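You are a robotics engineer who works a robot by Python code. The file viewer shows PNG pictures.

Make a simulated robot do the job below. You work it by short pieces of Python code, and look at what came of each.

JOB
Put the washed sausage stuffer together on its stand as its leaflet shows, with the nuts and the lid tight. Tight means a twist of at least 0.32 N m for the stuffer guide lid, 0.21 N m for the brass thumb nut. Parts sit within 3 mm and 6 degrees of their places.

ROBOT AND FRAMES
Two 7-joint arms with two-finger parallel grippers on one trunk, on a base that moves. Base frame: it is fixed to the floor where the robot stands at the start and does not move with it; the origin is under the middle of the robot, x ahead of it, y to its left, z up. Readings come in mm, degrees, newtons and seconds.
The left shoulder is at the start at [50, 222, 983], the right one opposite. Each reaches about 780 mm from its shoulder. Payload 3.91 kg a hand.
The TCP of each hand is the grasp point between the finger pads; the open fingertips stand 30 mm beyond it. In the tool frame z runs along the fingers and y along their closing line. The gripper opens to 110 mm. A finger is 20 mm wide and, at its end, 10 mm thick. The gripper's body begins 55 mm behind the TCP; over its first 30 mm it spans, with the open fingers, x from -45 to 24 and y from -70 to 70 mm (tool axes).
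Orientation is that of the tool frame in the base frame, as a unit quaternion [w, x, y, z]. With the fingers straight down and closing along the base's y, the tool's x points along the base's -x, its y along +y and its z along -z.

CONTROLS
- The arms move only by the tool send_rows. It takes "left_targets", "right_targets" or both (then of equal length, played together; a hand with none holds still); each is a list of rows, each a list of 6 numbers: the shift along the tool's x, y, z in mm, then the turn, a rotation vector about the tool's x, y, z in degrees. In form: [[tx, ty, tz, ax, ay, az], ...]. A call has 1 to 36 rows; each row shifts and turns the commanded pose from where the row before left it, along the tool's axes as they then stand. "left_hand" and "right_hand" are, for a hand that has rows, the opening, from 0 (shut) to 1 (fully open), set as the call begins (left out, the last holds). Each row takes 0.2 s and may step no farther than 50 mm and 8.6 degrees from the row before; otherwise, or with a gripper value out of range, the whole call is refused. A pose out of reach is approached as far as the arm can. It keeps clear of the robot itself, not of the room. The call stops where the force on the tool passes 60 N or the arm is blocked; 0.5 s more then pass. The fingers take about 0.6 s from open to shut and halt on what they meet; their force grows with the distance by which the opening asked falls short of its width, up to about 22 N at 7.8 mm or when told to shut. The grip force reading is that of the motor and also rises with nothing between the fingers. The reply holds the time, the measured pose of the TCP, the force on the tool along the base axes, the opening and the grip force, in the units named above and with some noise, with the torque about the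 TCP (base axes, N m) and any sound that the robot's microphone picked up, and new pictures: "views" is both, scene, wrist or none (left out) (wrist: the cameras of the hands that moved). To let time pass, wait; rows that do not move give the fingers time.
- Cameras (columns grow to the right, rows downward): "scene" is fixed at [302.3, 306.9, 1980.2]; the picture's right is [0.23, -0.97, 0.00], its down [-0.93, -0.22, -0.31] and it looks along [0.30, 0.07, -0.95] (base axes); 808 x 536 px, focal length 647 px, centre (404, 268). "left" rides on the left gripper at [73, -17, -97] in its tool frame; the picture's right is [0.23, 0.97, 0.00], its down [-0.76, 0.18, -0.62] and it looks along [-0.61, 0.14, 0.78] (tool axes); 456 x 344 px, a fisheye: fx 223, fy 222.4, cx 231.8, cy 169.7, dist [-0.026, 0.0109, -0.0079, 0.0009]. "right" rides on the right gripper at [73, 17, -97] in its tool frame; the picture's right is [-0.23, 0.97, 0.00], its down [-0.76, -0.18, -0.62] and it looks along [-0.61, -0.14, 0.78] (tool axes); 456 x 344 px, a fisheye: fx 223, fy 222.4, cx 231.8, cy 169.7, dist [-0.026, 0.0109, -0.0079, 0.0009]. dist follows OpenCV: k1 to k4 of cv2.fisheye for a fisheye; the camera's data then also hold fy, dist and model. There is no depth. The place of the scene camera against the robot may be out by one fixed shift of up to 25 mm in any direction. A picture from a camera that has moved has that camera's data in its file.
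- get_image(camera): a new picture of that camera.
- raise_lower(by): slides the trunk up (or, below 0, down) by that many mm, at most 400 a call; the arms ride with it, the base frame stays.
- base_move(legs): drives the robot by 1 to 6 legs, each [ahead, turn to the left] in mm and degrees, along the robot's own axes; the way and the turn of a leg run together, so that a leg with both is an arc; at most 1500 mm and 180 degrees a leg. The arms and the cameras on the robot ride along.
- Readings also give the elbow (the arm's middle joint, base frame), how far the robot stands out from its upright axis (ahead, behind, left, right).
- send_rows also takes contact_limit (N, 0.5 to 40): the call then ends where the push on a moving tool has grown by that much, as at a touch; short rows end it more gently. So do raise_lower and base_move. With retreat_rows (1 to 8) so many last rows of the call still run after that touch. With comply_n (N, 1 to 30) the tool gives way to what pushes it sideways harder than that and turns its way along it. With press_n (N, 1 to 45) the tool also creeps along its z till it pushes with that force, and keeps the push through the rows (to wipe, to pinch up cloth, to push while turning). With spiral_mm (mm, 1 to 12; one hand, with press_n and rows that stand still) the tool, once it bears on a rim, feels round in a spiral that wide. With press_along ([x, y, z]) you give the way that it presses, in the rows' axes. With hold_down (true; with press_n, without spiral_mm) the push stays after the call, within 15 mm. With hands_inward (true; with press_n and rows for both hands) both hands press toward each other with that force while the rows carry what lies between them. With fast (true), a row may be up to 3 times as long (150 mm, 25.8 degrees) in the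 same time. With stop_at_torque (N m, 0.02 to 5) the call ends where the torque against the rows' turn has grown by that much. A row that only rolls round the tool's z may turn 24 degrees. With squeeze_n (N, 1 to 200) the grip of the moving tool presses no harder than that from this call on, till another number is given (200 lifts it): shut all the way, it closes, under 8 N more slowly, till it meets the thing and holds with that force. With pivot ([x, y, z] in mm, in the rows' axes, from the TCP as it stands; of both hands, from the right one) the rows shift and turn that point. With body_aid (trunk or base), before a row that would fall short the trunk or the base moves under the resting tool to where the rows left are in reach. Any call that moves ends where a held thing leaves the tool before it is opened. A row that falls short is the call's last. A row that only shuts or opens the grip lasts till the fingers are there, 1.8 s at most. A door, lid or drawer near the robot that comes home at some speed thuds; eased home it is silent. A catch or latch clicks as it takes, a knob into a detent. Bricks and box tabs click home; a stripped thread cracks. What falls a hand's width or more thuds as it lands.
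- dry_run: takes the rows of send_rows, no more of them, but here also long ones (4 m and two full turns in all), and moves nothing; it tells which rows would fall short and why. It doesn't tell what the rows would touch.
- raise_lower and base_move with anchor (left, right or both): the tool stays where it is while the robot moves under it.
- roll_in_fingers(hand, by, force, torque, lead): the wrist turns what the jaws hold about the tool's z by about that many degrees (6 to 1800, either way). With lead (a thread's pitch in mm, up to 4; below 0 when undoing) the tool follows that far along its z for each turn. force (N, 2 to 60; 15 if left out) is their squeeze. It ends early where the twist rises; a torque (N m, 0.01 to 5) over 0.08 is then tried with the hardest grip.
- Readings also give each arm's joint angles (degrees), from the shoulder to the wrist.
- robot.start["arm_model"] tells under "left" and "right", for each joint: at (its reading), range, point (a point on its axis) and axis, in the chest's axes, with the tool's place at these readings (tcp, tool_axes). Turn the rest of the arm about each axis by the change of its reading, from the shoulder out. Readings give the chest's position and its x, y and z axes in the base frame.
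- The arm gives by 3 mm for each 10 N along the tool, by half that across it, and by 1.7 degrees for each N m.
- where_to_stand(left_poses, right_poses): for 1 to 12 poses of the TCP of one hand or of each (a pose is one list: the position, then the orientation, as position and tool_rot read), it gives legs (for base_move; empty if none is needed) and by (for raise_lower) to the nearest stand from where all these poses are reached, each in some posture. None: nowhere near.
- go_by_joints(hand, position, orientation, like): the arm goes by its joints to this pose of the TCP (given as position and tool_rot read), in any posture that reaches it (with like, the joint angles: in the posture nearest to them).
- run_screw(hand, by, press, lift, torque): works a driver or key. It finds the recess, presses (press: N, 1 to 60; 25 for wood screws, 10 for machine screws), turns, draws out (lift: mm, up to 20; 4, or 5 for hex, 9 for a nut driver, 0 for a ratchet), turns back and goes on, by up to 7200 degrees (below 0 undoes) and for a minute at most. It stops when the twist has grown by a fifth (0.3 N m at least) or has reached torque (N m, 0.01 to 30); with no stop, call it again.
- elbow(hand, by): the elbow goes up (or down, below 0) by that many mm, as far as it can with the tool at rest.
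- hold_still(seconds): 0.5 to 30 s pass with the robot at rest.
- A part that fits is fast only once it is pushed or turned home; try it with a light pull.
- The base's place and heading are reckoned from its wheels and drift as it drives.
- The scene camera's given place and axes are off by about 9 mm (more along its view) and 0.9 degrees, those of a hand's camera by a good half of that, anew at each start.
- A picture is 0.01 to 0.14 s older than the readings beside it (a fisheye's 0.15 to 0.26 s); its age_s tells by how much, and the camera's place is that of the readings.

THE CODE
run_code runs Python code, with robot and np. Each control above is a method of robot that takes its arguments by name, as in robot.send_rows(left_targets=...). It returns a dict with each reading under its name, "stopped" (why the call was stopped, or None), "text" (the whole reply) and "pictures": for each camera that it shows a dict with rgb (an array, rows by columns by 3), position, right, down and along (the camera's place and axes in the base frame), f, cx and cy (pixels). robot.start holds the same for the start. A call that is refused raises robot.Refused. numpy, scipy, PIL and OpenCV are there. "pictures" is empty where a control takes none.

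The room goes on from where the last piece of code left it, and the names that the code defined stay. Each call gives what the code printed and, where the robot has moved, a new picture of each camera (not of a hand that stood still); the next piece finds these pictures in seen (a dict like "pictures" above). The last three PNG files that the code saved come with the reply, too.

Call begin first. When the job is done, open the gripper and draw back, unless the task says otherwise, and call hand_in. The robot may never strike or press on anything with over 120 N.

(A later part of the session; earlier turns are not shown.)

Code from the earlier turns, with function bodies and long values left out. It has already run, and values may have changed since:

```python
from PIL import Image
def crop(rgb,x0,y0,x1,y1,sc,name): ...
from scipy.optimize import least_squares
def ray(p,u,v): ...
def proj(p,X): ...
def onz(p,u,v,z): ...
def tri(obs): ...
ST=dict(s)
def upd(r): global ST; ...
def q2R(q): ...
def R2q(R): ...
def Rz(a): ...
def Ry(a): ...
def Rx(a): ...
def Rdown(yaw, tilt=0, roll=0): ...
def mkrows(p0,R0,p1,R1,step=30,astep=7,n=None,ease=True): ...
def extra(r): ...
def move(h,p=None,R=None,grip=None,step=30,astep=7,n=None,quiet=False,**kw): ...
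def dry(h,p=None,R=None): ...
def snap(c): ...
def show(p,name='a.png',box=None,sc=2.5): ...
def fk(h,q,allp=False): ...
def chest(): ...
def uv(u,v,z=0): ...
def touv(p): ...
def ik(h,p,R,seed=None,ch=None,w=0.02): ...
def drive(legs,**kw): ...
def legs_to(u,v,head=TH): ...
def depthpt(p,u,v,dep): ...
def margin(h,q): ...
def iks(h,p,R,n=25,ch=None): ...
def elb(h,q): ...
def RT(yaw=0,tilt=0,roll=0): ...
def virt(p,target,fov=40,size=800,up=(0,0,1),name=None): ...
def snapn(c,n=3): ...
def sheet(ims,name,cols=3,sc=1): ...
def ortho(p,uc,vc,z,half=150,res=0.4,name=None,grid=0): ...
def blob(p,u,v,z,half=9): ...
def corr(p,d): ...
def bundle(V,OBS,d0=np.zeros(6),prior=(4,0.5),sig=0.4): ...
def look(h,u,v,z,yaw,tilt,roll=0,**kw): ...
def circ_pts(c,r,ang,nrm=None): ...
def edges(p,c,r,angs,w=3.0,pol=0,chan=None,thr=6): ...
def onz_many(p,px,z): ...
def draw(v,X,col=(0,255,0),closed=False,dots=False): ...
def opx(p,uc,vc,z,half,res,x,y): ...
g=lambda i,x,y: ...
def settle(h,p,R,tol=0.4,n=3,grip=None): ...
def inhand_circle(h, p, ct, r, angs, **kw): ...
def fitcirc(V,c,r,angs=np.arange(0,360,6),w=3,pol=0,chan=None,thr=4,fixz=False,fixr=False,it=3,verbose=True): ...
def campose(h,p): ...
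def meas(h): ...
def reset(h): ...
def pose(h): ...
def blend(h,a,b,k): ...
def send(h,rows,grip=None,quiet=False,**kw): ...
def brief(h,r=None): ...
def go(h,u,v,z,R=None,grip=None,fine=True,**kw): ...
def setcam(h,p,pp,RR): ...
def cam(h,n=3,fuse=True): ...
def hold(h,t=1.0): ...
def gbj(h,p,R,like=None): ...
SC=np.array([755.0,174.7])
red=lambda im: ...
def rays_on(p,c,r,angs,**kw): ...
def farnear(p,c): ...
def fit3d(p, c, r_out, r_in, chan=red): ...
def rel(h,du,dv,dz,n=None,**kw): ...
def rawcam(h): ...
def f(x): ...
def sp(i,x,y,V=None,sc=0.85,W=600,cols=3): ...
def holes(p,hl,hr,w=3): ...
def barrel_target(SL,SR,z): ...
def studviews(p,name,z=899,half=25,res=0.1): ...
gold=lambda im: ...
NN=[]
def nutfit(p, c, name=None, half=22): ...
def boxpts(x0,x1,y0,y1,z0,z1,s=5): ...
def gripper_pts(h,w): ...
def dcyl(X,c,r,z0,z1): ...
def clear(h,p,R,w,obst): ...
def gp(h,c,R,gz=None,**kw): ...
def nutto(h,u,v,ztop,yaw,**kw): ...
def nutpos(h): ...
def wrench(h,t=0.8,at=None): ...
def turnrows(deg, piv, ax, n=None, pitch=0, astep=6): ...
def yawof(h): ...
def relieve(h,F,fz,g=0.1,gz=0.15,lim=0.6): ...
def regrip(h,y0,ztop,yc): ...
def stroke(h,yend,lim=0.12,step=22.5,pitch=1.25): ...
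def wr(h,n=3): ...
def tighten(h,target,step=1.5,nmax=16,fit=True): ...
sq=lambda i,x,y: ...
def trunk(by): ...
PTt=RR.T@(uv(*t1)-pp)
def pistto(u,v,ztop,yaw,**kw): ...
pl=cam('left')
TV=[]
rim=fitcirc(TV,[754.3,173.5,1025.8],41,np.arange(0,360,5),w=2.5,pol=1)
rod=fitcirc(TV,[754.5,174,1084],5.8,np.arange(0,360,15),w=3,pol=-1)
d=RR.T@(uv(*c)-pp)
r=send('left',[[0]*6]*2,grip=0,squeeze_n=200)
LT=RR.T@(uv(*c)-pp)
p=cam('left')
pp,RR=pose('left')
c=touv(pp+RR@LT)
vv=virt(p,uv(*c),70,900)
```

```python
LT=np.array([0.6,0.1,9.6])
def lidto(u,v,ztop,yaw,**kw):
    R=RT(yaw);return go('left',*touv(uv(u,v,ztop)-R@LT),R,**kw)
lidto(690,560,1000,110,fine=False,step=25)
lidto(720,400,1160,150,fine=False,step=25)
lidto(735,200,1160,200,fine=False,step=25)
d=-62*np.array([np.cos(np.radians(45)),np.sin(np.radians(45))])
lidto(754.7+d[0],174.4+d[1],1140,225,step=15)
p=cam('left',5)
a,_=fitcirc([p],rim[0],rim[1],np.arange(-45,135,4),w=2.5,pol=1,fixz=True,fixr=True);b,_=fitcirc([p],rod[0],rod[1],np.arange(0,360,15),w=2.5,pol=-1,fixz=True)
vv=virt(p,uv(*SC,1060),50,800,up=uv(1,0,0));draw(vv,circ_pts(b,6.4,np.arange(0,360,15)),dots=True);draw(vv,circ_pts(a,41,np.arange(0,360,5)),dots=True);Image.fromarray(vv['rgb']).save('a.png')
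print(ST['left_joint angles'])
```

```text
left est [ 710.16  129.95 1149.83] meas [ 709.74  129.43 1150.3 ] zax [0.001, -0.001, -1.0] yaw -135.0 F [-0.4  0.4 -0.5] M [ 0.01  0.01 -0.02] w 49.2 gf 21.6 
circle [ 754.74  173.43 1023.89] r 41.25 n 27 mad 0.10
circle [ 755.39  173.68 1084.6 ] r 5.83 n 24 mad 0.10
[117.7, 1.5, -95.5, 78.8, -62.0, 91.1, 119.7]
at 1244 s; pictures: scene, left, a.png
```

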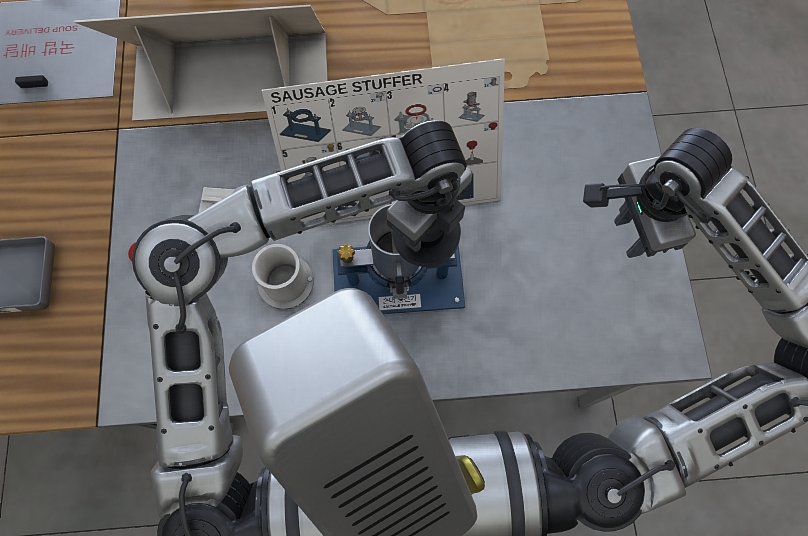

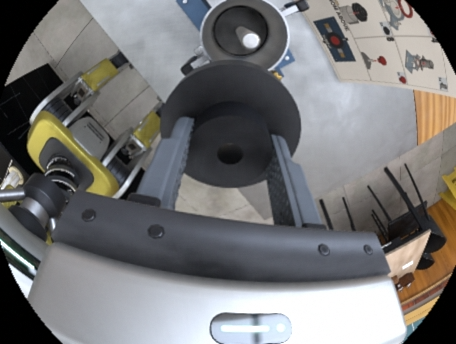

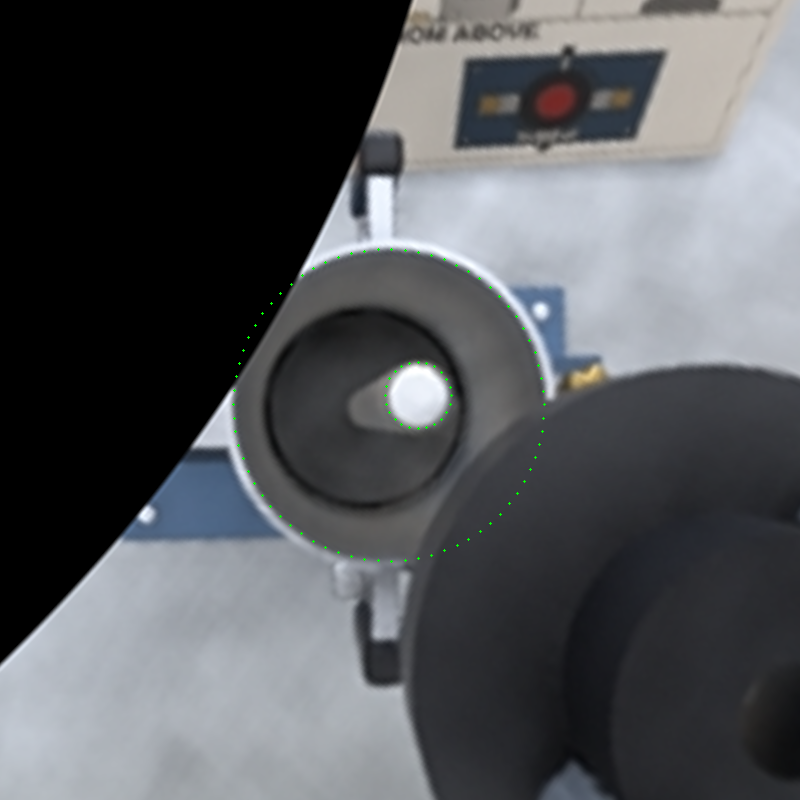

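```python
lidto(755.25,173.85,1140,225,step=12)
def lidpos():
    pp,RR=pose('left');return touv(pp+RR@LT)
r=rel('left',0,0,-22,n=8,contact_limit=3)
if not r['stopped']: r=rel('left',0,0,-20,n=25,contact_limit=3)
hold('left');print(lidpos())
p=cam('left');vv=virt(p,uv(*lidpos()),75,900);Image.fromarray(np.clip(vv['rgb'].astype(float)*1.4,0,255).astype(np.uint8)).save('a.png')
```

```text
left est [ 754.66  173.52 1149.85] meas [ 754.38  173.6  1150.6 ] zax [-0.0, 0.0, -1.0] yaw -135.0 F [-0.5  1.  -1.1] M [ 0.03  0.01 -0.01] w 49.2 gf 21.5 
left est [ 754.54  173.66 1127.72] meas [ 754.06  174.23 1127.2 ] zax [-0.0, 0.0, -1.0] yaw -135.0 F [-0.1 -1.  -1.5] M [ 0.05  0.02 -0.03] w 49.2 gf 20.8 
left est [ 754.33  173.68 1107.67] meas [ 753.27  173.75 1107.4 ] zax [-0.0, 0.0, -1.0] yaw -135.0 F [-0.6  0.5 -0.2] M [-0.03 -0.01 -0.02] w 49.2 gf 21.4 
left est [ 754.33  173.68 1107.67] meas [ 753.3   173.84 1107.4 ] zax [-0.0, 0.0, -1.0] yaw -135.0 F [-0.9  0.4 -0.8] M [-0.02 -0.02  0.04] w 49.2 gf 21.2 
[ 754.82  174.03 1098.07]
at 1255 s; pictures: scene, left, a.png
```

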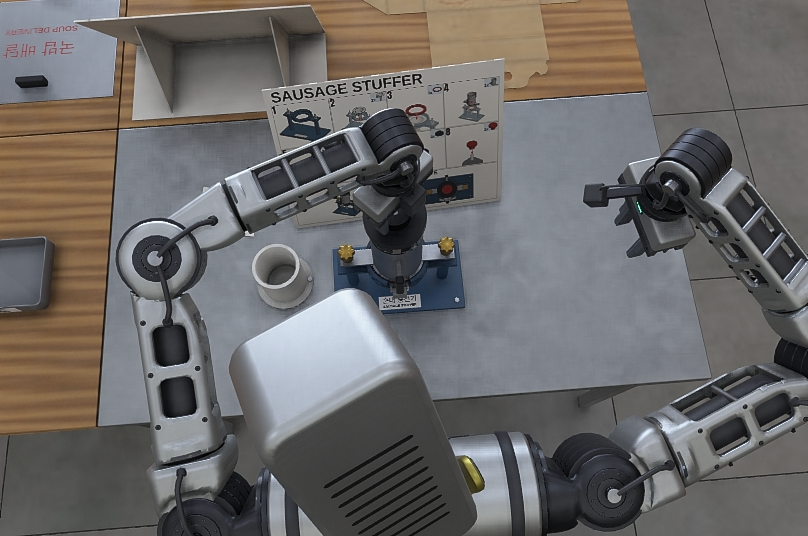

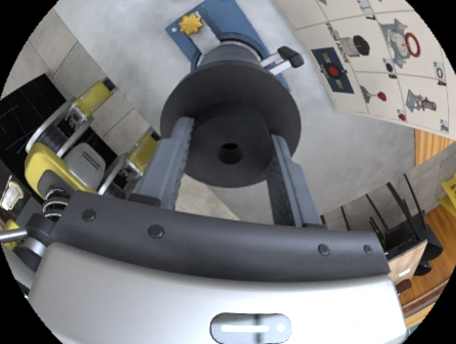

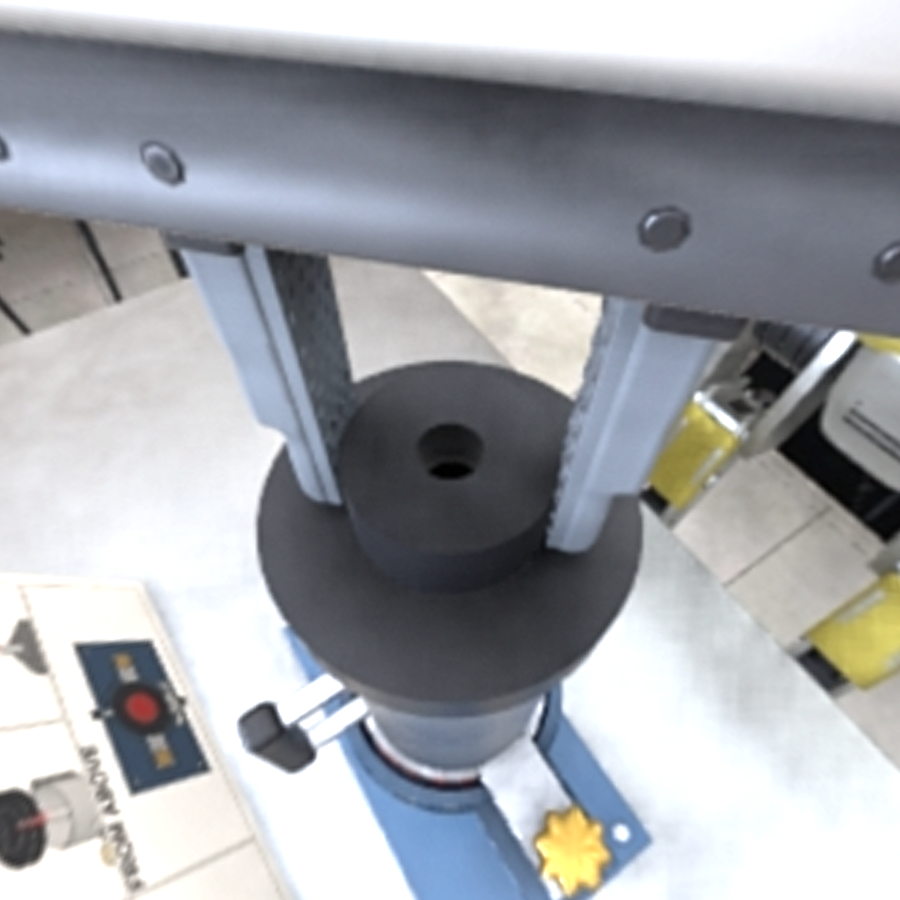

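```python
r=rel('left',-0.4,0,-30,n=15,contact_limit=3)
if not r['stopped']: r=rel('left',0,0,-20,n=25,contact_limit=3)
NTt=LT.copy();NAx=np.array([0,0,-1.])
for i in range(8):
    F,M=wrench('left');print(lidpos(),'F',F,'M',M)
    if F[2]>4: break
    rel('left',0.1*F[0],0.1*F[1],-0.6,quiet=True)
p=cam('left');vv=virt(p,uv(*lidpos()),75,900);Image.fromarray(np.clip(vv['rgb'].astype(float)*1.4,0,255).astype(np.uint8)).save('a.png')
```

```text
left est [ 754.05  173.76 1077.7 ] meas [ 755.07  174.11 1077.9 ] zax [-0.0, -0.0, -1.0] yaw -135.0 F [-0.2 -0.3 -0.4] M [ 0.01 -0.   -0.01] w 49.2 gf 21.3 
left est [ 754.46  172.21 1068.1 ] meas [ 754.46  172.21 1068.1 ] zax [0.0, 0.0, -1.0] yaw -135.0 F [-1.9 -1.8 -0.2] M [0.02 0.02 0.02] w 49.2 gf 21.0 STOP: stopped in row 16 (left hand): the force on the tool changed by as much as was asked; the commanded pose now l
[ 754.96  172.56 1058.5 ] F [-2.63 -1.99  0.4 ] M [-0.01 -0.01  0.03]
[ 754.87  172.45 1058.2 ] F [-2.76  0.57  2.3 ] M [-0.02 -0.01 -0.02]
[ 754.75  172.51 1057.9 ] F [-3.23  0.09  1.6 ] M [-0.01  0.   -0.04]
[ 754.56  172.53 1057.58] F [-0.44 -0.38  4.3 ] M [ 0.02  0.03 -0.02]
at 1267 s; pictures: scene, left, a.png
```

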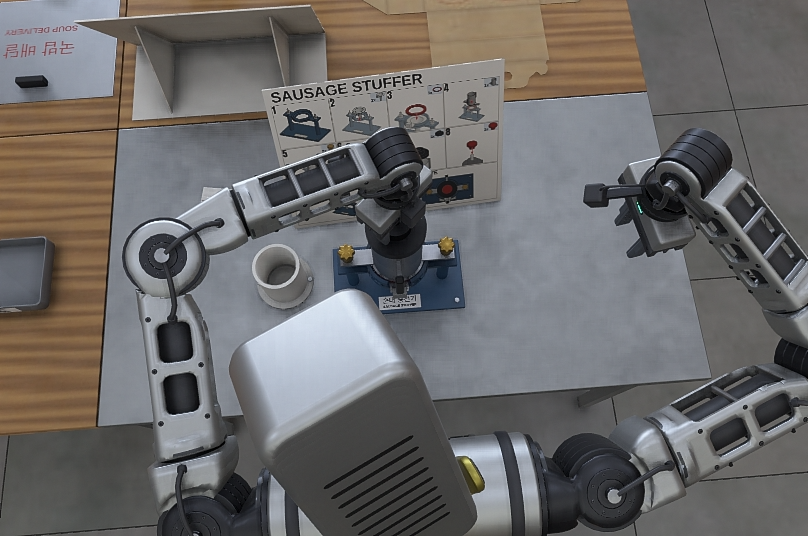

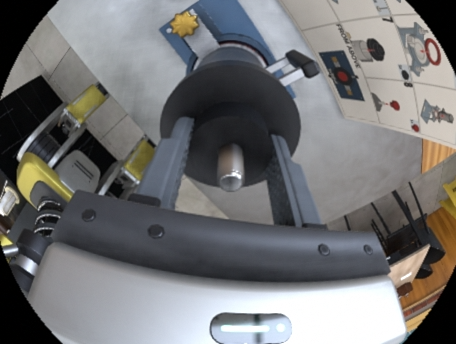

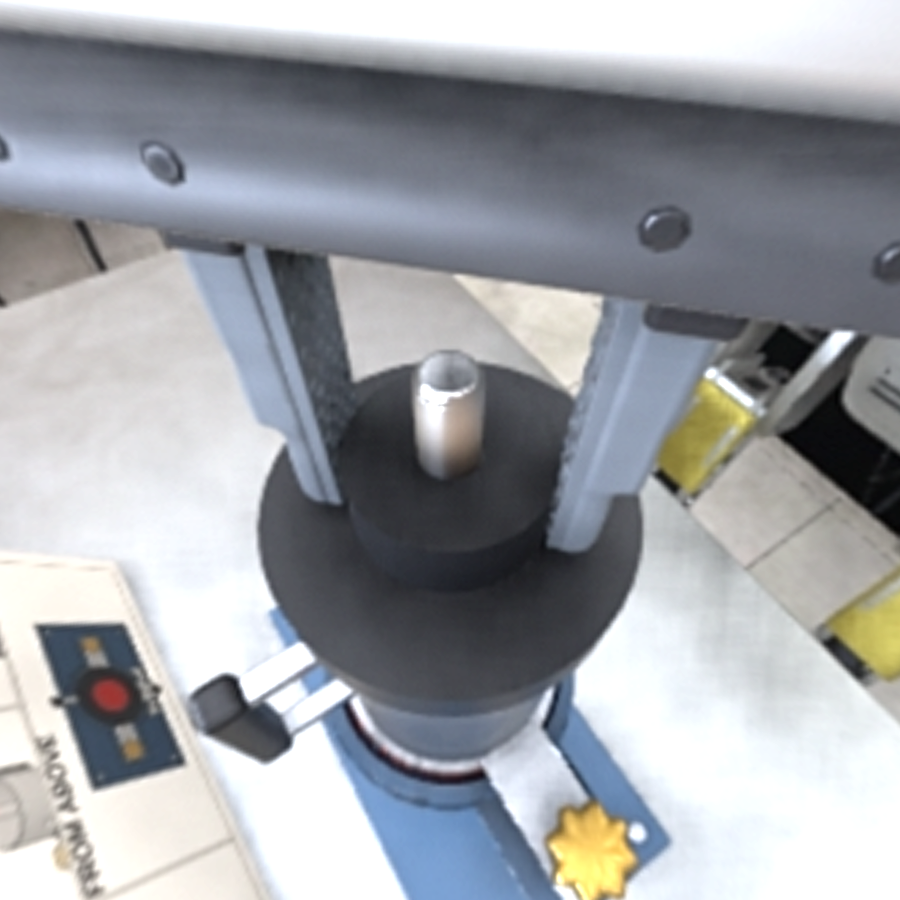

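```python
LTOT=0
def lidstroke(deg,step=26,lim=0.15,pitch=3,fz=3):
    global LTOT
    for i in range(int(round(deg/step))):
        r=send('left',turnrows(step,NTt,NAx,pitch=pitch,astep=7),quiet=True,stop_at_torque=0.28);LTOT+=step
        F,M=wrench('left');print('tot %d yaw %.1f'%(LTOT,yawof('left')),lidpos(),'F',F,'M',M,'j7',ST['left_joint angles'][6])
        if r['stopped'] or M[2]>lim or np.abs(F).max()>14 or 'reach' in r['text']: return True
        relieve('left',F,fz)
    return False
lidstroke(260)
```

```text
tot 26 yaw -160.9 [ 754.43  172.65 1057.66] F [0.22 0.35 5.9 ] M [-0.01  0.13  0.06] j7 88.9
tot 52 yaw 173.2 [ 754.6   172.65 1057.91] F [ 0.83 -1.    3.3 ] M [0.04 0.07 0.05] j7 63.5
tot 78 yaw 147.2 [ 754.52  172.79 1057.84] F [-0.46 -1.74  3.9 ] M [0.08 0.03 0.04] j7 37.9
tot 104 yaw 121.3 [ 754.18  173.07 1057.86] F [-0.01 -1.99  3.1 ] M [0.06 0.05 0.06] j7 12.1
tot 130 yaw 95.2 [ 753.99  173.25 1057.73] F [-2.96  1.58  3.3 ] M [-0.01  0.    0.06] j7 -14.1
tot 156 yaw 69.2 [ 753.8   173.54 1057.53] F [ 0.29 -0.41  5.8 ] M [0.05 0.04 0.06] j7 -39.9
tot 182 yaw 43.1 [ 754.02  173.53 1057.54] F [0.3  1.58 6.4 ] M [0.03 0.11 0.08] j7 -65.6
tot 208 yaw 17.2 [ 754.18  173.82 1057.5 ] F [0.02 0.73 3.9 ] M [-0.01  0.06  0.09] j7 -91.4
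tot 234 yaw -8.8 [ 754.29  174.09 1057.1 ] F [-1.49 -2.36  3.7 ] M [0.1  0.02 0.06] j7 -117.6
tot 260 yaw -34.9 [ 754.29  173.86 1056.61] F [ 0.43 -1.61  4.5 ] M [0.05 0.03 0.06] j7 -143.3
at 1290 s; pictures: scene, left
```

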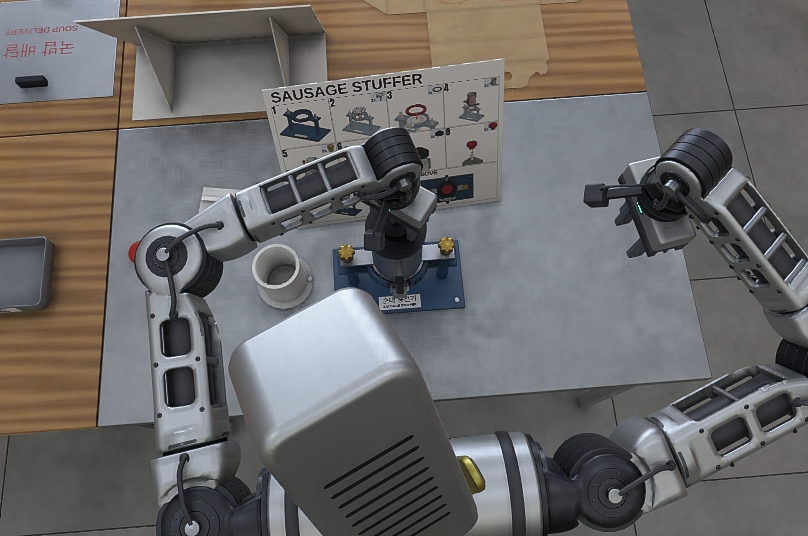

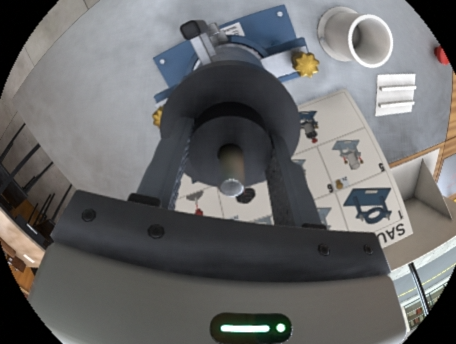

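```python
for i in range(7):
    rel('left',0,0,0.7,quiet=True);F,M=wrench('left');print(lidpos(),'F',F)
    if F[2]<-3.5: break
ok=F[2]<-2.5
for j in range(7):
    rel('left',0,0,-0.6,quiet=True);F,M=wrench('left');print(lidpos(),'F',F)
    if F[2]>-0.5: break
assert ok
def lidregrip(back,dz=0):
    send('left',[[0]*6]*2,grip=0.58,quiet=True)
    send('left',turnrows(-back,NTt,NAx,astep=8),quiet=True)
    c=lidpos();move('left',pose('left')[0]+uv(754.3-c[0],173.5-c[1],dz),quiet=True)
    send('left',[[0]*6]*4,grip=0,quiet=True)
    F,M=wrench('left');print('gripped yaw %.1f'%yawof('left'),lidpos(),'w',ST['left_grip_width'],'F',F,'M',M);relieve('left',F,1)
for k in range(4):
    lidregrip(260)
    if lidstroke(260,pitch=2.2,fz=1): break
```

```text
[ 754.49  173.59 1056.98] F [0.75 0.39 2.6 ]
[ 754.55  173.55 1057.3 ] F [0.44 0.38 0.9 ]
[ 754.61  173.51 1057.57] F [ 0.   -0.32 -1.1 ]
[ 754.65  173.48 1057.79] F [-0.1   0.35 -3.3 ]
[ 754.69  173.45 1057.98] F [-1.11  0.15 -6.3 ]
[ 754.72  173.43 1057.05] F [-2.    0.33 -6.3 ]
[ 754.75  173.41 1056.27] F [-1.36  0.02 -0.9 ]
[ 754.77  173.4  1055.63] F [-0.17  0.79  0.2 ]
gripped yaw -134.7 [ 754.38  173.32 1056.24] w 48.6 F [ 0.82 -3.    0.2 ] M [ 0.05  0.01 -0.01]
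tot 286 yaw -160.8 [ 754.08  172.94 1056.18] F [-0.31 -3.26  0.  ] M [ 0.04 -0.04  0.07] j7 89.0
tot 312 yaw 173.1 [ 753.78  172.9  1055.86] F [-0.26  0.5  -0.1 ] M [-0.01 -0.03 -0.02] j7 63.7
tot 338 yaw 147.1 [ 753.72  173.28 1055.42] F [0.44 0.38 0.  ] M [-0.03  0.01 -0.04] j7 37.8
tot 364 yaw 121.1 [ 753.71  173.61 1055.07] F [ 0.1  -0.66  0.2 ] M [-0.02 -0.   -0.03] j7 12.1
tot 390 yaw 95.1 [ 753.69  173.57 1054.72] F [-0.53  5.21  0.4 ] M [-0.11  0.    0.08] j7 -13.8
tot 416 yaw 69.1 [ 753.76  174.03 1054.54] F [0.41 0.29 0.5 ] M [-0.02  0.03 -0.01] j7 -39.9
tot 442 yaw 43.1 [ 753.95  173.71 1054.5 ] F [ 2.72 -0.03 -0.2 ] M [ 0.03  0.05 -0.01] j7 -65.5
tot 468 yaw 17.1 [ 754.46  173.15 1054.39] F [ 3.01 -0.76  0.1 ] M [0.07 0.02 0.07] j7 -91.4
tot 494 yaw -8.9 [ 754.66  172.92 1054.31] F [-0.06  0.13  0.4 ] M [-0.01  0.02 -0.03] j7 -117.3
tot 520 yaw -34.9 [ 754.5   172.82 1054.02] F [-0.16 -3.1  -1.1 ] M [ 0.07 -0.04  0.08] j7 -143.4
gripped yaw -135.0 [ 754.28  173.75 1053.8 ] w 47.2 F [-0.17  0.79  1.1 ] M [-0.01  0.01 -0.  ]
tot 546 yaw -161.0 [ 754.34  173.8  1053.56] F [-0.76 -2.7   0.2 ] M [ 0.08 -0.04  0.05] j7 88.9
tot 572 yaw 173.0 [ 754.35  173.69 1053.2 ] F [ 0.23 -3.22 -0.3 ] M [0.05 0.02 0.08] j7 63.7
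tot 598 yaw 147.1 [ 754.41  173.4  1052.94] F [-0.35 -2.72  0.2 ] M [-0.01  0.01  0.05] j7 37.8
tot 624 yaw 121.1 [ 754.4   173.1  1052.83] F [ 0.44  0.38 -0.5 ] M [ 0.03  0.   -0.  ] j7 12.2
tot 650 yaw 95.1 [ 754.43  173.11 1052.62] F [-2.41 -2.59  0.1 ] M [ 0.04 -0.07  0.1 ] j7 -14.1
tot 676 yaw 69.0 [ 754.01  173.08 1052.44] F [-1.05  0.97  1.  ] M [-0.03 -0.04 -0.06] j7 -39.8
left est [ 753.42  174.54 1062.  ] meas [ 753.42  174.54 1062.  ] zax [-0.002, 0.002, -1.0] yaw 43.5 F [-1.2  0.7 -0.4] M [0.02 0.04 0.02] w 47.2 gf 21.7 STOP: stopped in row 4 (left hand): the torque grew by the amount asked; the commanded pose is now the measured one
tot 702 yaw 43.5 [ 752.9   174.21 1052.4 ] F [-0.54 -0.04 -0.5 ] M [0.02 0.02 0.  ] j7 -65.1
at 1358 s; pictures: scene, left
```

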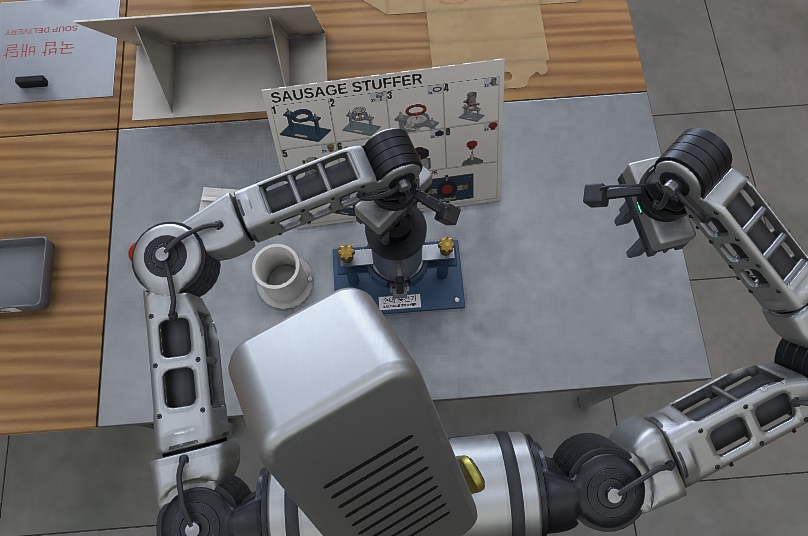

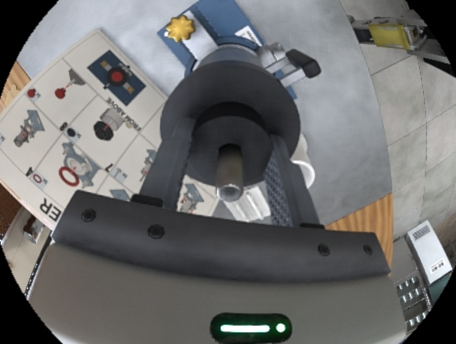

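```python
tighten('left',0.42,step=2.5,nmax=28,fit=False)
```

```text
yaw 41.4 F [0.24 0.41 2.23] M [ 0.02 -0.    0.33] w 47.2
yaw 39.2 F [-0.54  0.17  2.83] M [ 0.02 -0.02  0.36] w 47.2
yaw 36.8 F [-0.51 -0.18 -0.07] M [ 0.   -0.03  0.44] w 47.2
at 1365 s; pictures: scene, left
```

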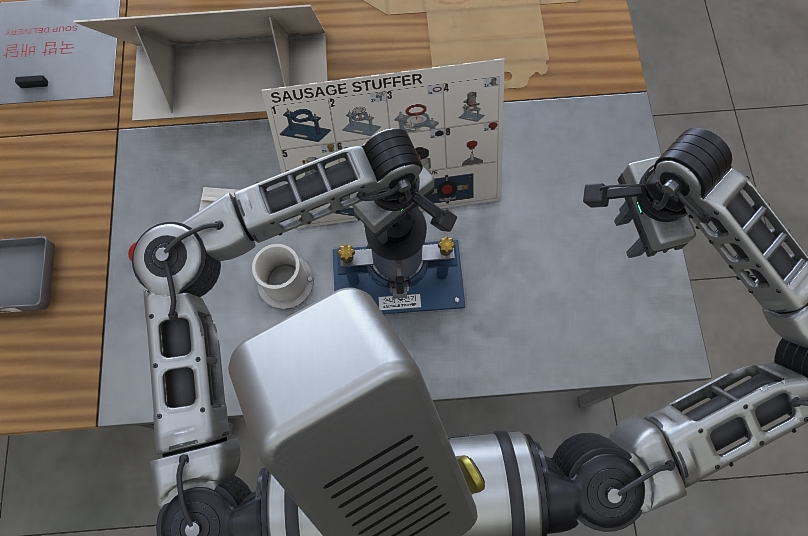

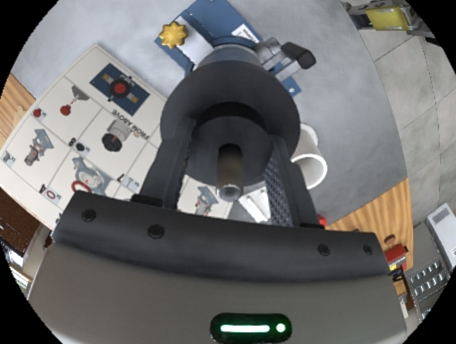

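```python
print(wr('left',5))
send('left',[[0]*6]*3,grip=0.7)
print('zero',wr('left',4))
rel('left',0,0,90,step=12)
TV=[cam('left')]
go('left',755,200,1160,RT(90));TV.append(cam('left'))
go('left',790,185,1160,RT(0));TV.append(cam('left'))
rod=fitcirc(TV,[754.2,173.8,1084.6],6,np.arange(0,360,15),w=2.5,pol=-1)
lo2=fitcirc(TV,[754.2,173.8,1030],48.9,np.arange(0,360,5),w=3,pol=1,thr=8)
go('left',760,400,1150,RT(45),fine=False)
go('left',800,620,960,RT(60),fine=False)
KV=[]
for (u,v,z,yaw,tilt) in [(845,690,880,60,0),(810,660,850,30,25),(830,660,860,120,10)]:
    dry('left',uv(u,v,z),RT(yaw,tilt))
    go('left',u,v,z,RT(yaw,tilt));KV.append(cam('left'))
KVv=[virt(p,uv(832,670,780),32,600,up=uv(1,0,1)) for p in KV+[NN[3]]]
sheet([v['rgb'] for v in KVv],'a.png',2,1)
```

```text
(array([-0.36, -0.33, -0.22]), array([-0.01, -0.02,  0.43]))
left est [ 753.44  174.43 1062.34] meas [ 753.46  174.32 1061.9 ] zax [-0.002, 0.001, -1.0] yaw 36.8 F [-0.3  0.3 -0.2] M [-0.03 -0.02  0.03] w 76.9 gf 0.2 
zero (array([ 0.14, -0.05,  0.02]), array([-0.01, -0.03, -0.01]))
left est [ 753.95  174.34 1152.63] meas [ 754.98  174.14 1153.2 ] zax [-0.001, 0.001, -1.0] yaw 36.6 F [-0.5  0.5  0.8] M [-0.01  0.    0.03] w 76.9 gf 0.1 
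left est [ 755.22  199.95 1159.7 ] meas [ 755.67  199.86 1159.1 ] zax [-0.0, -0.0, -1.0] yaw 90.0 F [-0.   0.3  0.8] M [ 0.   -0.02 -0.01] w 76.9 gf 0.0 
left est [ 790.56  184.81 1160.  ] meas [ 791.67  184.42 1160.  ] zax [-0.0, -0.0, -1.0] yaw -0.1 F [-0.3  0.2  0.2] M [-0.01 -0.03 -0.03] w 76.9 gf 0.1 
circle [ 754.75  174.43 1083.8 ] r 6.41 n 72 mad 0.25
circle [ 753.68  173.76 1028.19] r 48.86 n 207 mad 0.21
every row is in reach
left est [844.34 690.25 880.  ] meas [843.02 690.76 880.  ] zax [-0.001, 0.0, -1.0] yaw 60.0 F [-0.3  0.1  1.5] M [-0.02 -0.02  0.  ] w 76.9 gf 0.0 
every row is in reach
left est [809.97 660.07 849.9 ] meas [809.9  660.22 849.7 ] zax [0.366, 0.211, -0.906] yaw 30.0 F [ 0.8 -0.1  0.1] M [-0.   -0.01 -0.05] w 76.9 gf 0.1 
every row is in reach
left est [830.37 660.08 859.2 ] meas [831.12 660.24 857.6 ] zax [-0.086, 0.151, -0.985] yaw 120.0 F [0.8 0.1 0.2] M [ 0.05  0.03 -0.03] w 76.9 gf 0.2
at 1394 s; pictures: scene, left, a.png
```

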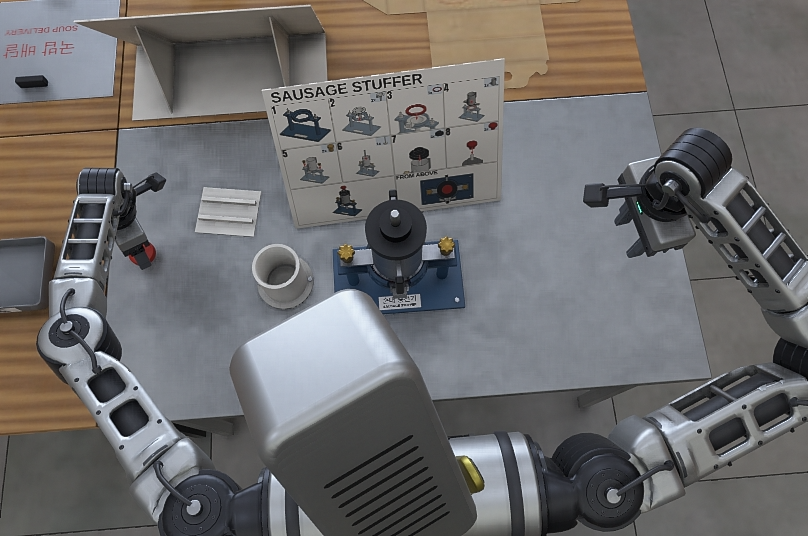

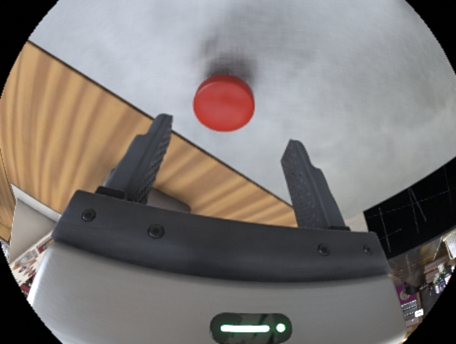

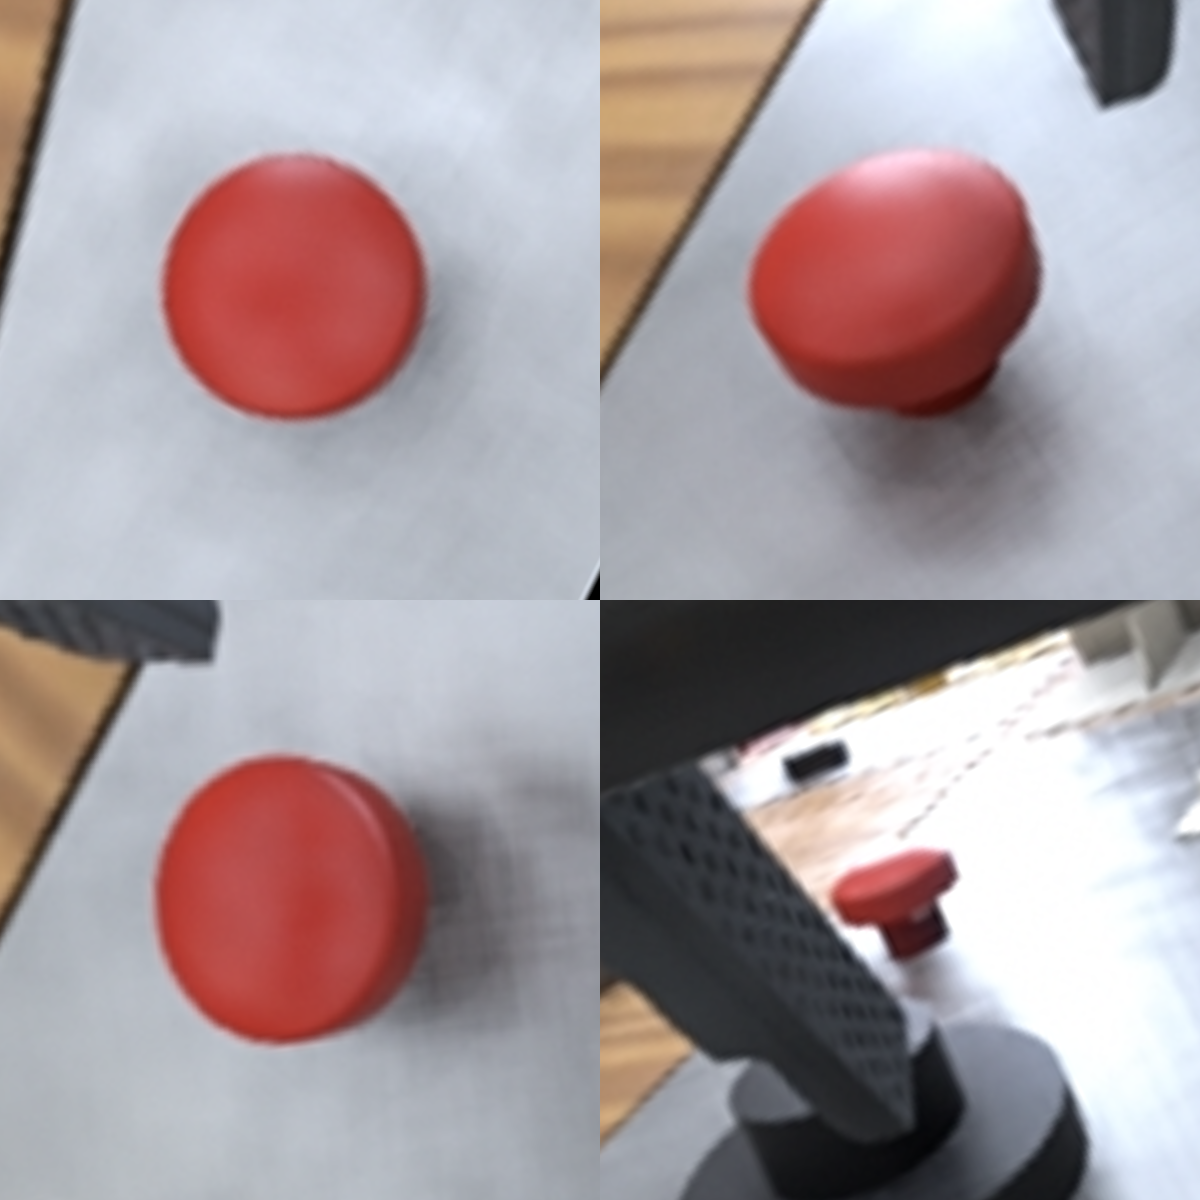

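```python
def knobfit(V,x,free=(0,1,2,3,4),verbose=True):
    # x: u,v,ztop(edge),r,thickness
    x=np.array(x,float);free=list(free)
    for it in range(4):
        sets=[]
        for p in V:
            a=farnear(p,x);o=touv(p['position']);dist=np.hypot(*(o[:2]-x[:2]))
            if dist<x[3]+3: sets.append((0,rays_on(p,x[:3],x[3],np.arange(0,360,5),w=4,pol=-1,chan=red,thr=15)));continue
            al=np.degrees(np.arccos(x[3]/dist))
            sets.append((0,rays_on(p,x[:3],x[3],a+np.arange(-(170-al),170-al,5),w=4 if it<2 else 2,pol=-1,chan=red,thr=15)))
            sets.append((1,rays_on(p,x[:3]-[0,0,x[4]],x[3],a+180+np.arange(-al+8,al-8,5),w=4 if it<2 else 2,pol=-1,chan=red,thr=15)))
        def f(y):
            z=x.copy();z[free]=y;o=[]
            for b,(O,D) in sets:
                X=O+D*((z[2]-b*z[4]-O[:,2])/D[:,2])[:,None];o.append(np.hypot(X[:,0]-z[0],X[:,1]-z[1])-z[3])
            return np.concatenate(o)
        rs=least_squares(f,x[free],loss='cauchy',f_scale=0.4);x[free]=rs.x
    if verbose: print('knob',x,'n',len(rs.fun),'mad %.2f'%np.median(np.abs(rs.fun)))
    return x
KX=knobfit(KV,[832,671,792,24,11])
ims=[]
for p in KV[1:]+[NN[3]]:
    vv=virt(p,uv(832,670,780),26 if p is not NN[3] else 14,500)
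    draw(vv,circ_pts(KX[:3],KX[3],np.arange(0,360,6)),dots=True);draw(vv,circ_pts(KX[:3]-[0,0,KX[4]],KX[3],np.arange(0,360,6)),dots=True);draw(vv,circ_pts([KX[0],KX[1],761],12,np.arange(0,360,10)),(0,0,255),dots=True);ims.append(vv['rgb'])
sheet(ims,'a.png',3)
```

```text
knob [832.94 669.4  792.92  24.27  12.79] n 182 mad 0.25
at 1394 s; pictures: a.png
```

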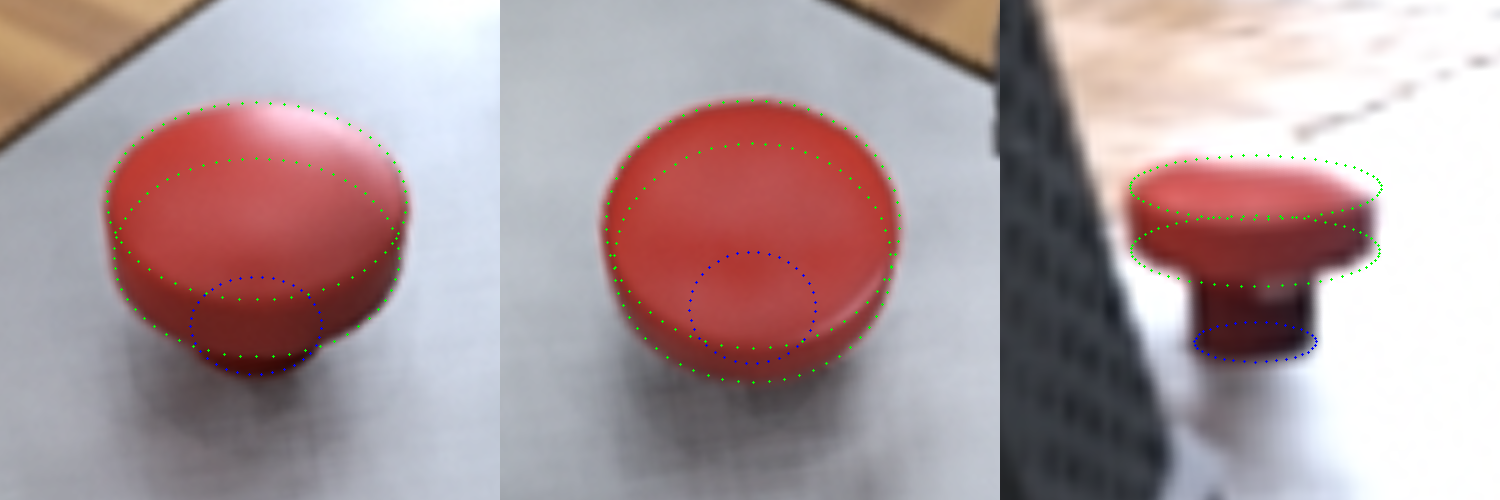

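```python
go('left',KX[0],KX[1],850,RT(90),grip=0.65)
p=cam('left');k1=knobfit([p],KX,free=(0,1));assert np.linalg.norm(k1-KX)<3
r=move('left',uv(k1[0],k1[1],806),RT(90),step=5,contact_limit=3)
p=cam('left');k1=knobfit([p],k1,free=(0,1,2));pp,RR=pose('left');d=RR.T@(uv(*k1[:3])-pp);print(d);assert np.hypot(d[0],d[1])<3
send('left',[[0,d[1],0,0,0,0]],quiet=True)
r=send('left',[[0]*6]*6,grip=0,squeeze_n=7)
r=send('left',[[0]*6]*2,grip=0,squeeze_n=200)
p=cam('left');k2=knobfit([p],[k1[0],k1[1],KX[2],KX[3],KX[4]],free=(0,1));pp,RR=pose('left');KT=RR.T@(uv(*k2[:3])-pp);print(KT)
rel('left',0,0,40,n=8);hold('left')
p=cam('left');pp,RR=pose('left');c=touv(pp+RR@KT)
for fr in((0,1),(0,1,2),(0,1,2,3,4)):
    k3=knobfit([p],[*c,KX[3],KX[4]],free=fr);print(RR.T@(uv(*k3[:3])-pp))
vv=virt(p,uv(*c),45,800);draw(vv,circ_pts(c,KX[3],np.arange(0,360,5)),dots=True);draw(vv,circ_pts(c-[0,0,KX[4]],KX[3],np.arange(0,360,5)),dots=True);draw(vv,circ_pts(c-[0,0,32],12,np.arange(0,360,10)),(0,0,255),dots=True)
Image.fromarray(vv['rgb']).save('a.png')
```

```text
left est [832.73 669.36 850.17] meas [832.12 669.26 850.7 ] zax [0.001, 0.001, -1.0] yaw 90.0 F [0.3 0.1 0.9] M [ 0.04 -0.03  0.02] w 71.1 gf 0.1 
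knob [833.41 668.73 792.92  24.27  12.79] n 66 mad 0.18
left est [833.57 668.91 806.08] meas [834.24 669.63 806.4 ] zax [0.001, 0.001, -1.0] yaw 90.0 F [-0.1 -0.3 -0.8] M [0.   0.   0.01] w 71.1 gf 0.0 
knob [832.44 669.04 792.11  24.27  12.79] n 66 mad 0.05
[-0.01  1.07 14.17]
left est [832.68 669.07 806.43] meas [833.8  669.25 806.9 ] zax [0.002, 0.002, -1.0] yaw 90.0 F [0.7 0.1 1. ] M [ 0.02 -0.02  0.  ] w 49.4 gf 7.1 
left est [832.68 669.07 806.43] meas [833.8  669.25 806.9 ] zax [0.002, 0.002, -1.0] yaw 90.0 F [-0.2  1.1  0.6] M [0.01 0.01 0.  ] w 48.7 gf 21.4 
knob [832.71 669.   792.92  24.27  12.79] n 64 mad 0.09
[ 0.14  0.06 13.55]
left est [832.82 668.94 846.36] meas [833.21 668.07 845.8 ] zax [0.002, 0.002, -1.0] yaw 90.0 F [ 0.4 -0.1 -0.2] M [ 0.01 -0.04 -0.01] w 48.7 gf 21.3 
left est [832.82 668.94 846.36] meas [833.11 668.42 845.7 ] zax [0.002, 0.002, -1.0] yaw 90.0 F [-0.4 -0.7 -0.5] M [ 0.03  0.01 -0.01] w 48.7 gf 21.2 
knob [832.79 668.85 832.92  24.27  12.79] n 66 mad 0.06
[ 0.02  0.09 13.55]
knob [832.76 669.02 832.65  24.27  12.79] n 66 mad 0.11
[-0.15  0.11 13.82]
numpy/_core/fromnumeric.py:3860: RuntimeWarning: Mean of empty slice.
  return _methods._mean(a, axis=axis, dtype=dtype,
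numpy/_core/_methods.py:144: RuntimeWarning: invalid value encountered in scalar divide
  ret = ret.dtype.type(ret / rcount)
knob [848.9  595.13 945.18   0.    -0.  ] n 0 mad nan
[ 73.48 -16.25 -98.85]
at 1407 s; pictures: scene, left, a.png
```

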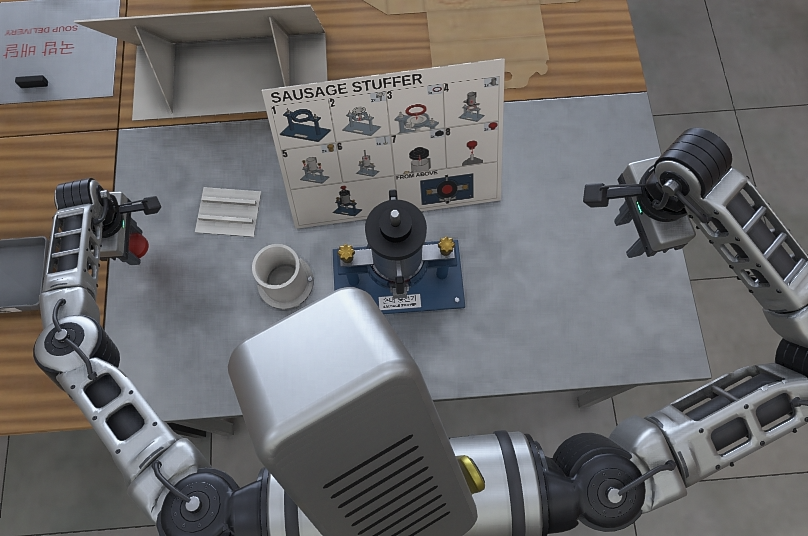

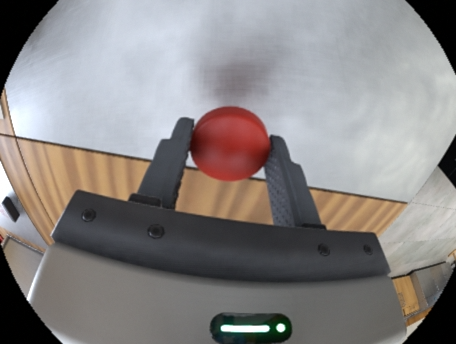

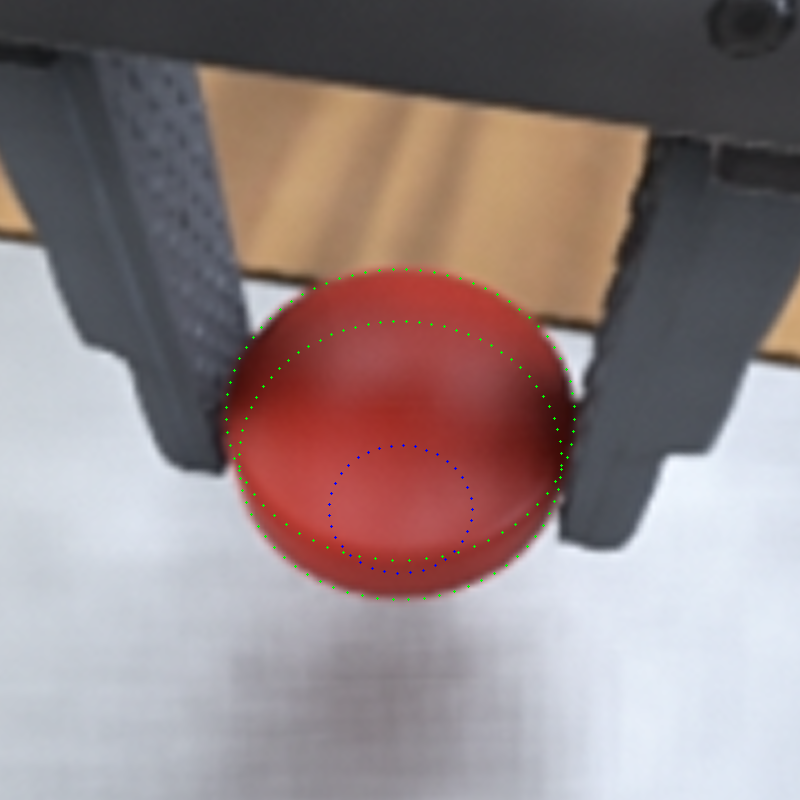

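```python
KT=np.array([0.0,0.1,13.6])
def knobto(u,v,ztop,yaw,**kw):
    R=RT(yaw);return go('left',*touv(uv(u,v,ztop)-R@KT),R,**kw)
knobto(800,620,1000,90,fine=False,step=25)
knobto(760,400,1150,90,fine=False,step=25)
knobto(754.5,215,1135,90,step=20)
p=cam('left',5)
b,_=fitcirc([p],[754.5,174.2,1084],6,np.arange(0,360,15),w=2.5,pol=-1,fixz=True)
vv=virt(p,uv(*SC,1080),50,800,up=uv(1,0,0));draw(vv,circ_pts(b,6.4,np.arange(0,360,15)),dots=True);Image.fromarray(vv['rgb']).save('a.png')
for a in[(690,30,1090,45,40),(670,50,1090,35,40),(700,20,1090,55,30)]:
    dry('right',uv(*a[:3]),RT(*a[3:]))
```

```text
left est [ 754.88  215.16 1148.63] meas [ 755.44  215.48 1148.7 ] zax [0.002, -0.001, -1.0] yaw 90.1 F [-0.4  0.  -0.9] M [ 0.    0.01 -0.04] w 48.7 gf 21.5 
circle [ 754.09  173.68 1084.  ] r 6.60 n 24 mad 0.07
every row is in reach
right hand would fall short: row 14 (row 14: joint 4 at its end (1 is at the shoulder); short by 15.0 mm and 8.0 degrees; the last pose is in reach with the trunk moved by -50.0 mm; with body_aid the robot looks for a place from which the rows are in reach)
every row is in reach
at 1415 s; pictures: scene, left, a.png
```

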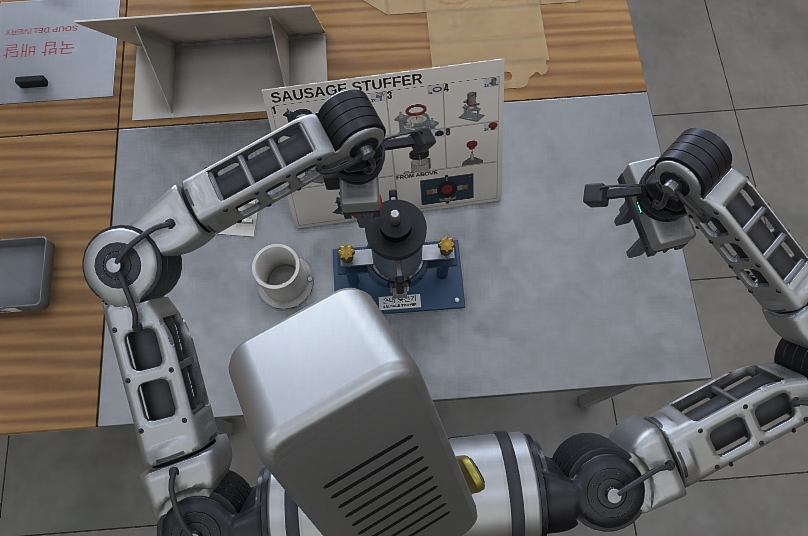

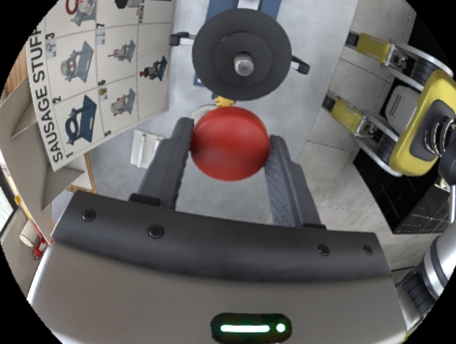

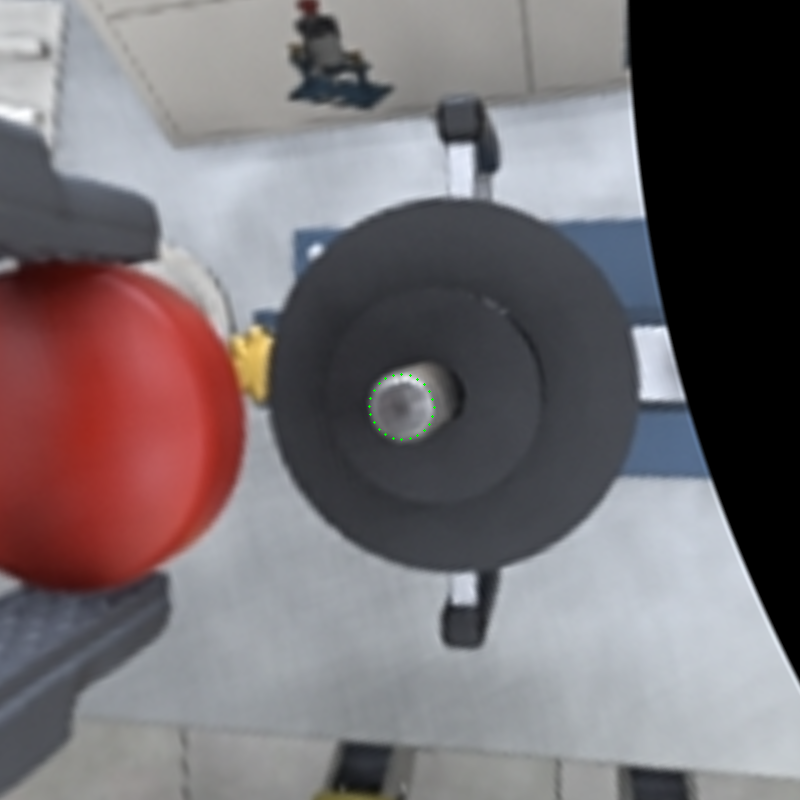

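```python
knobto(754.2,173.8,1135,90,step=12)
knobto(754.2,173.8,1121,90,step=6)
go('right',695,35,1090,RT(50,35),grip=1)
pr=cam('right',5);print(ST['right_joint angles'])
def knobpos():
    pp,RR=pose('left');return touv(pp+RR@KT)
def sideview(name='a.png'):
    pr=cam('right',5);vv=virt(pr,uv(754,174,1075),30,900);Image.fromarray(np.clip(vv['rgb'].astype(float)*1.3,0,255).astype(np.uint8)).save(name);return pr,vv
sideview();
```

```text
left est [ 754.51  174.   1148.8 ] meas [ 755.13  174.62 1149.4 ] zax [0.001, -0.001, -1.0] yaw 90.0 F [-0.1  0.3 -0.9] M [-0.   -0.01  0.01] w 48.7 gf 21.9 
left est [ 754.19  174.07 1134.56] meas [ 753.73  175.17 1134.4 ] zax [0.0, -0.001, -1.0] yaw 90.0 F [-0.2  0.3 -0.2] M [-0.02  0.01  0.03] w 48.7 gf 21.4 
right est [ 695.17   35.02 1089.87] meas [ 695.51   35.06 1089.6 ] zax [0.369, 0.44, -0.819] yaw 50.0 F [ 0.1  0.1 -0.2] M [-0.02  0.03 -0.03] w 109.9 gf 0.0 
[89.0, 68.5, -76.5, 133.6, -92.4, 65.8, -161.4]
at 1424 s; pictures: scene, right, left, a.png
```

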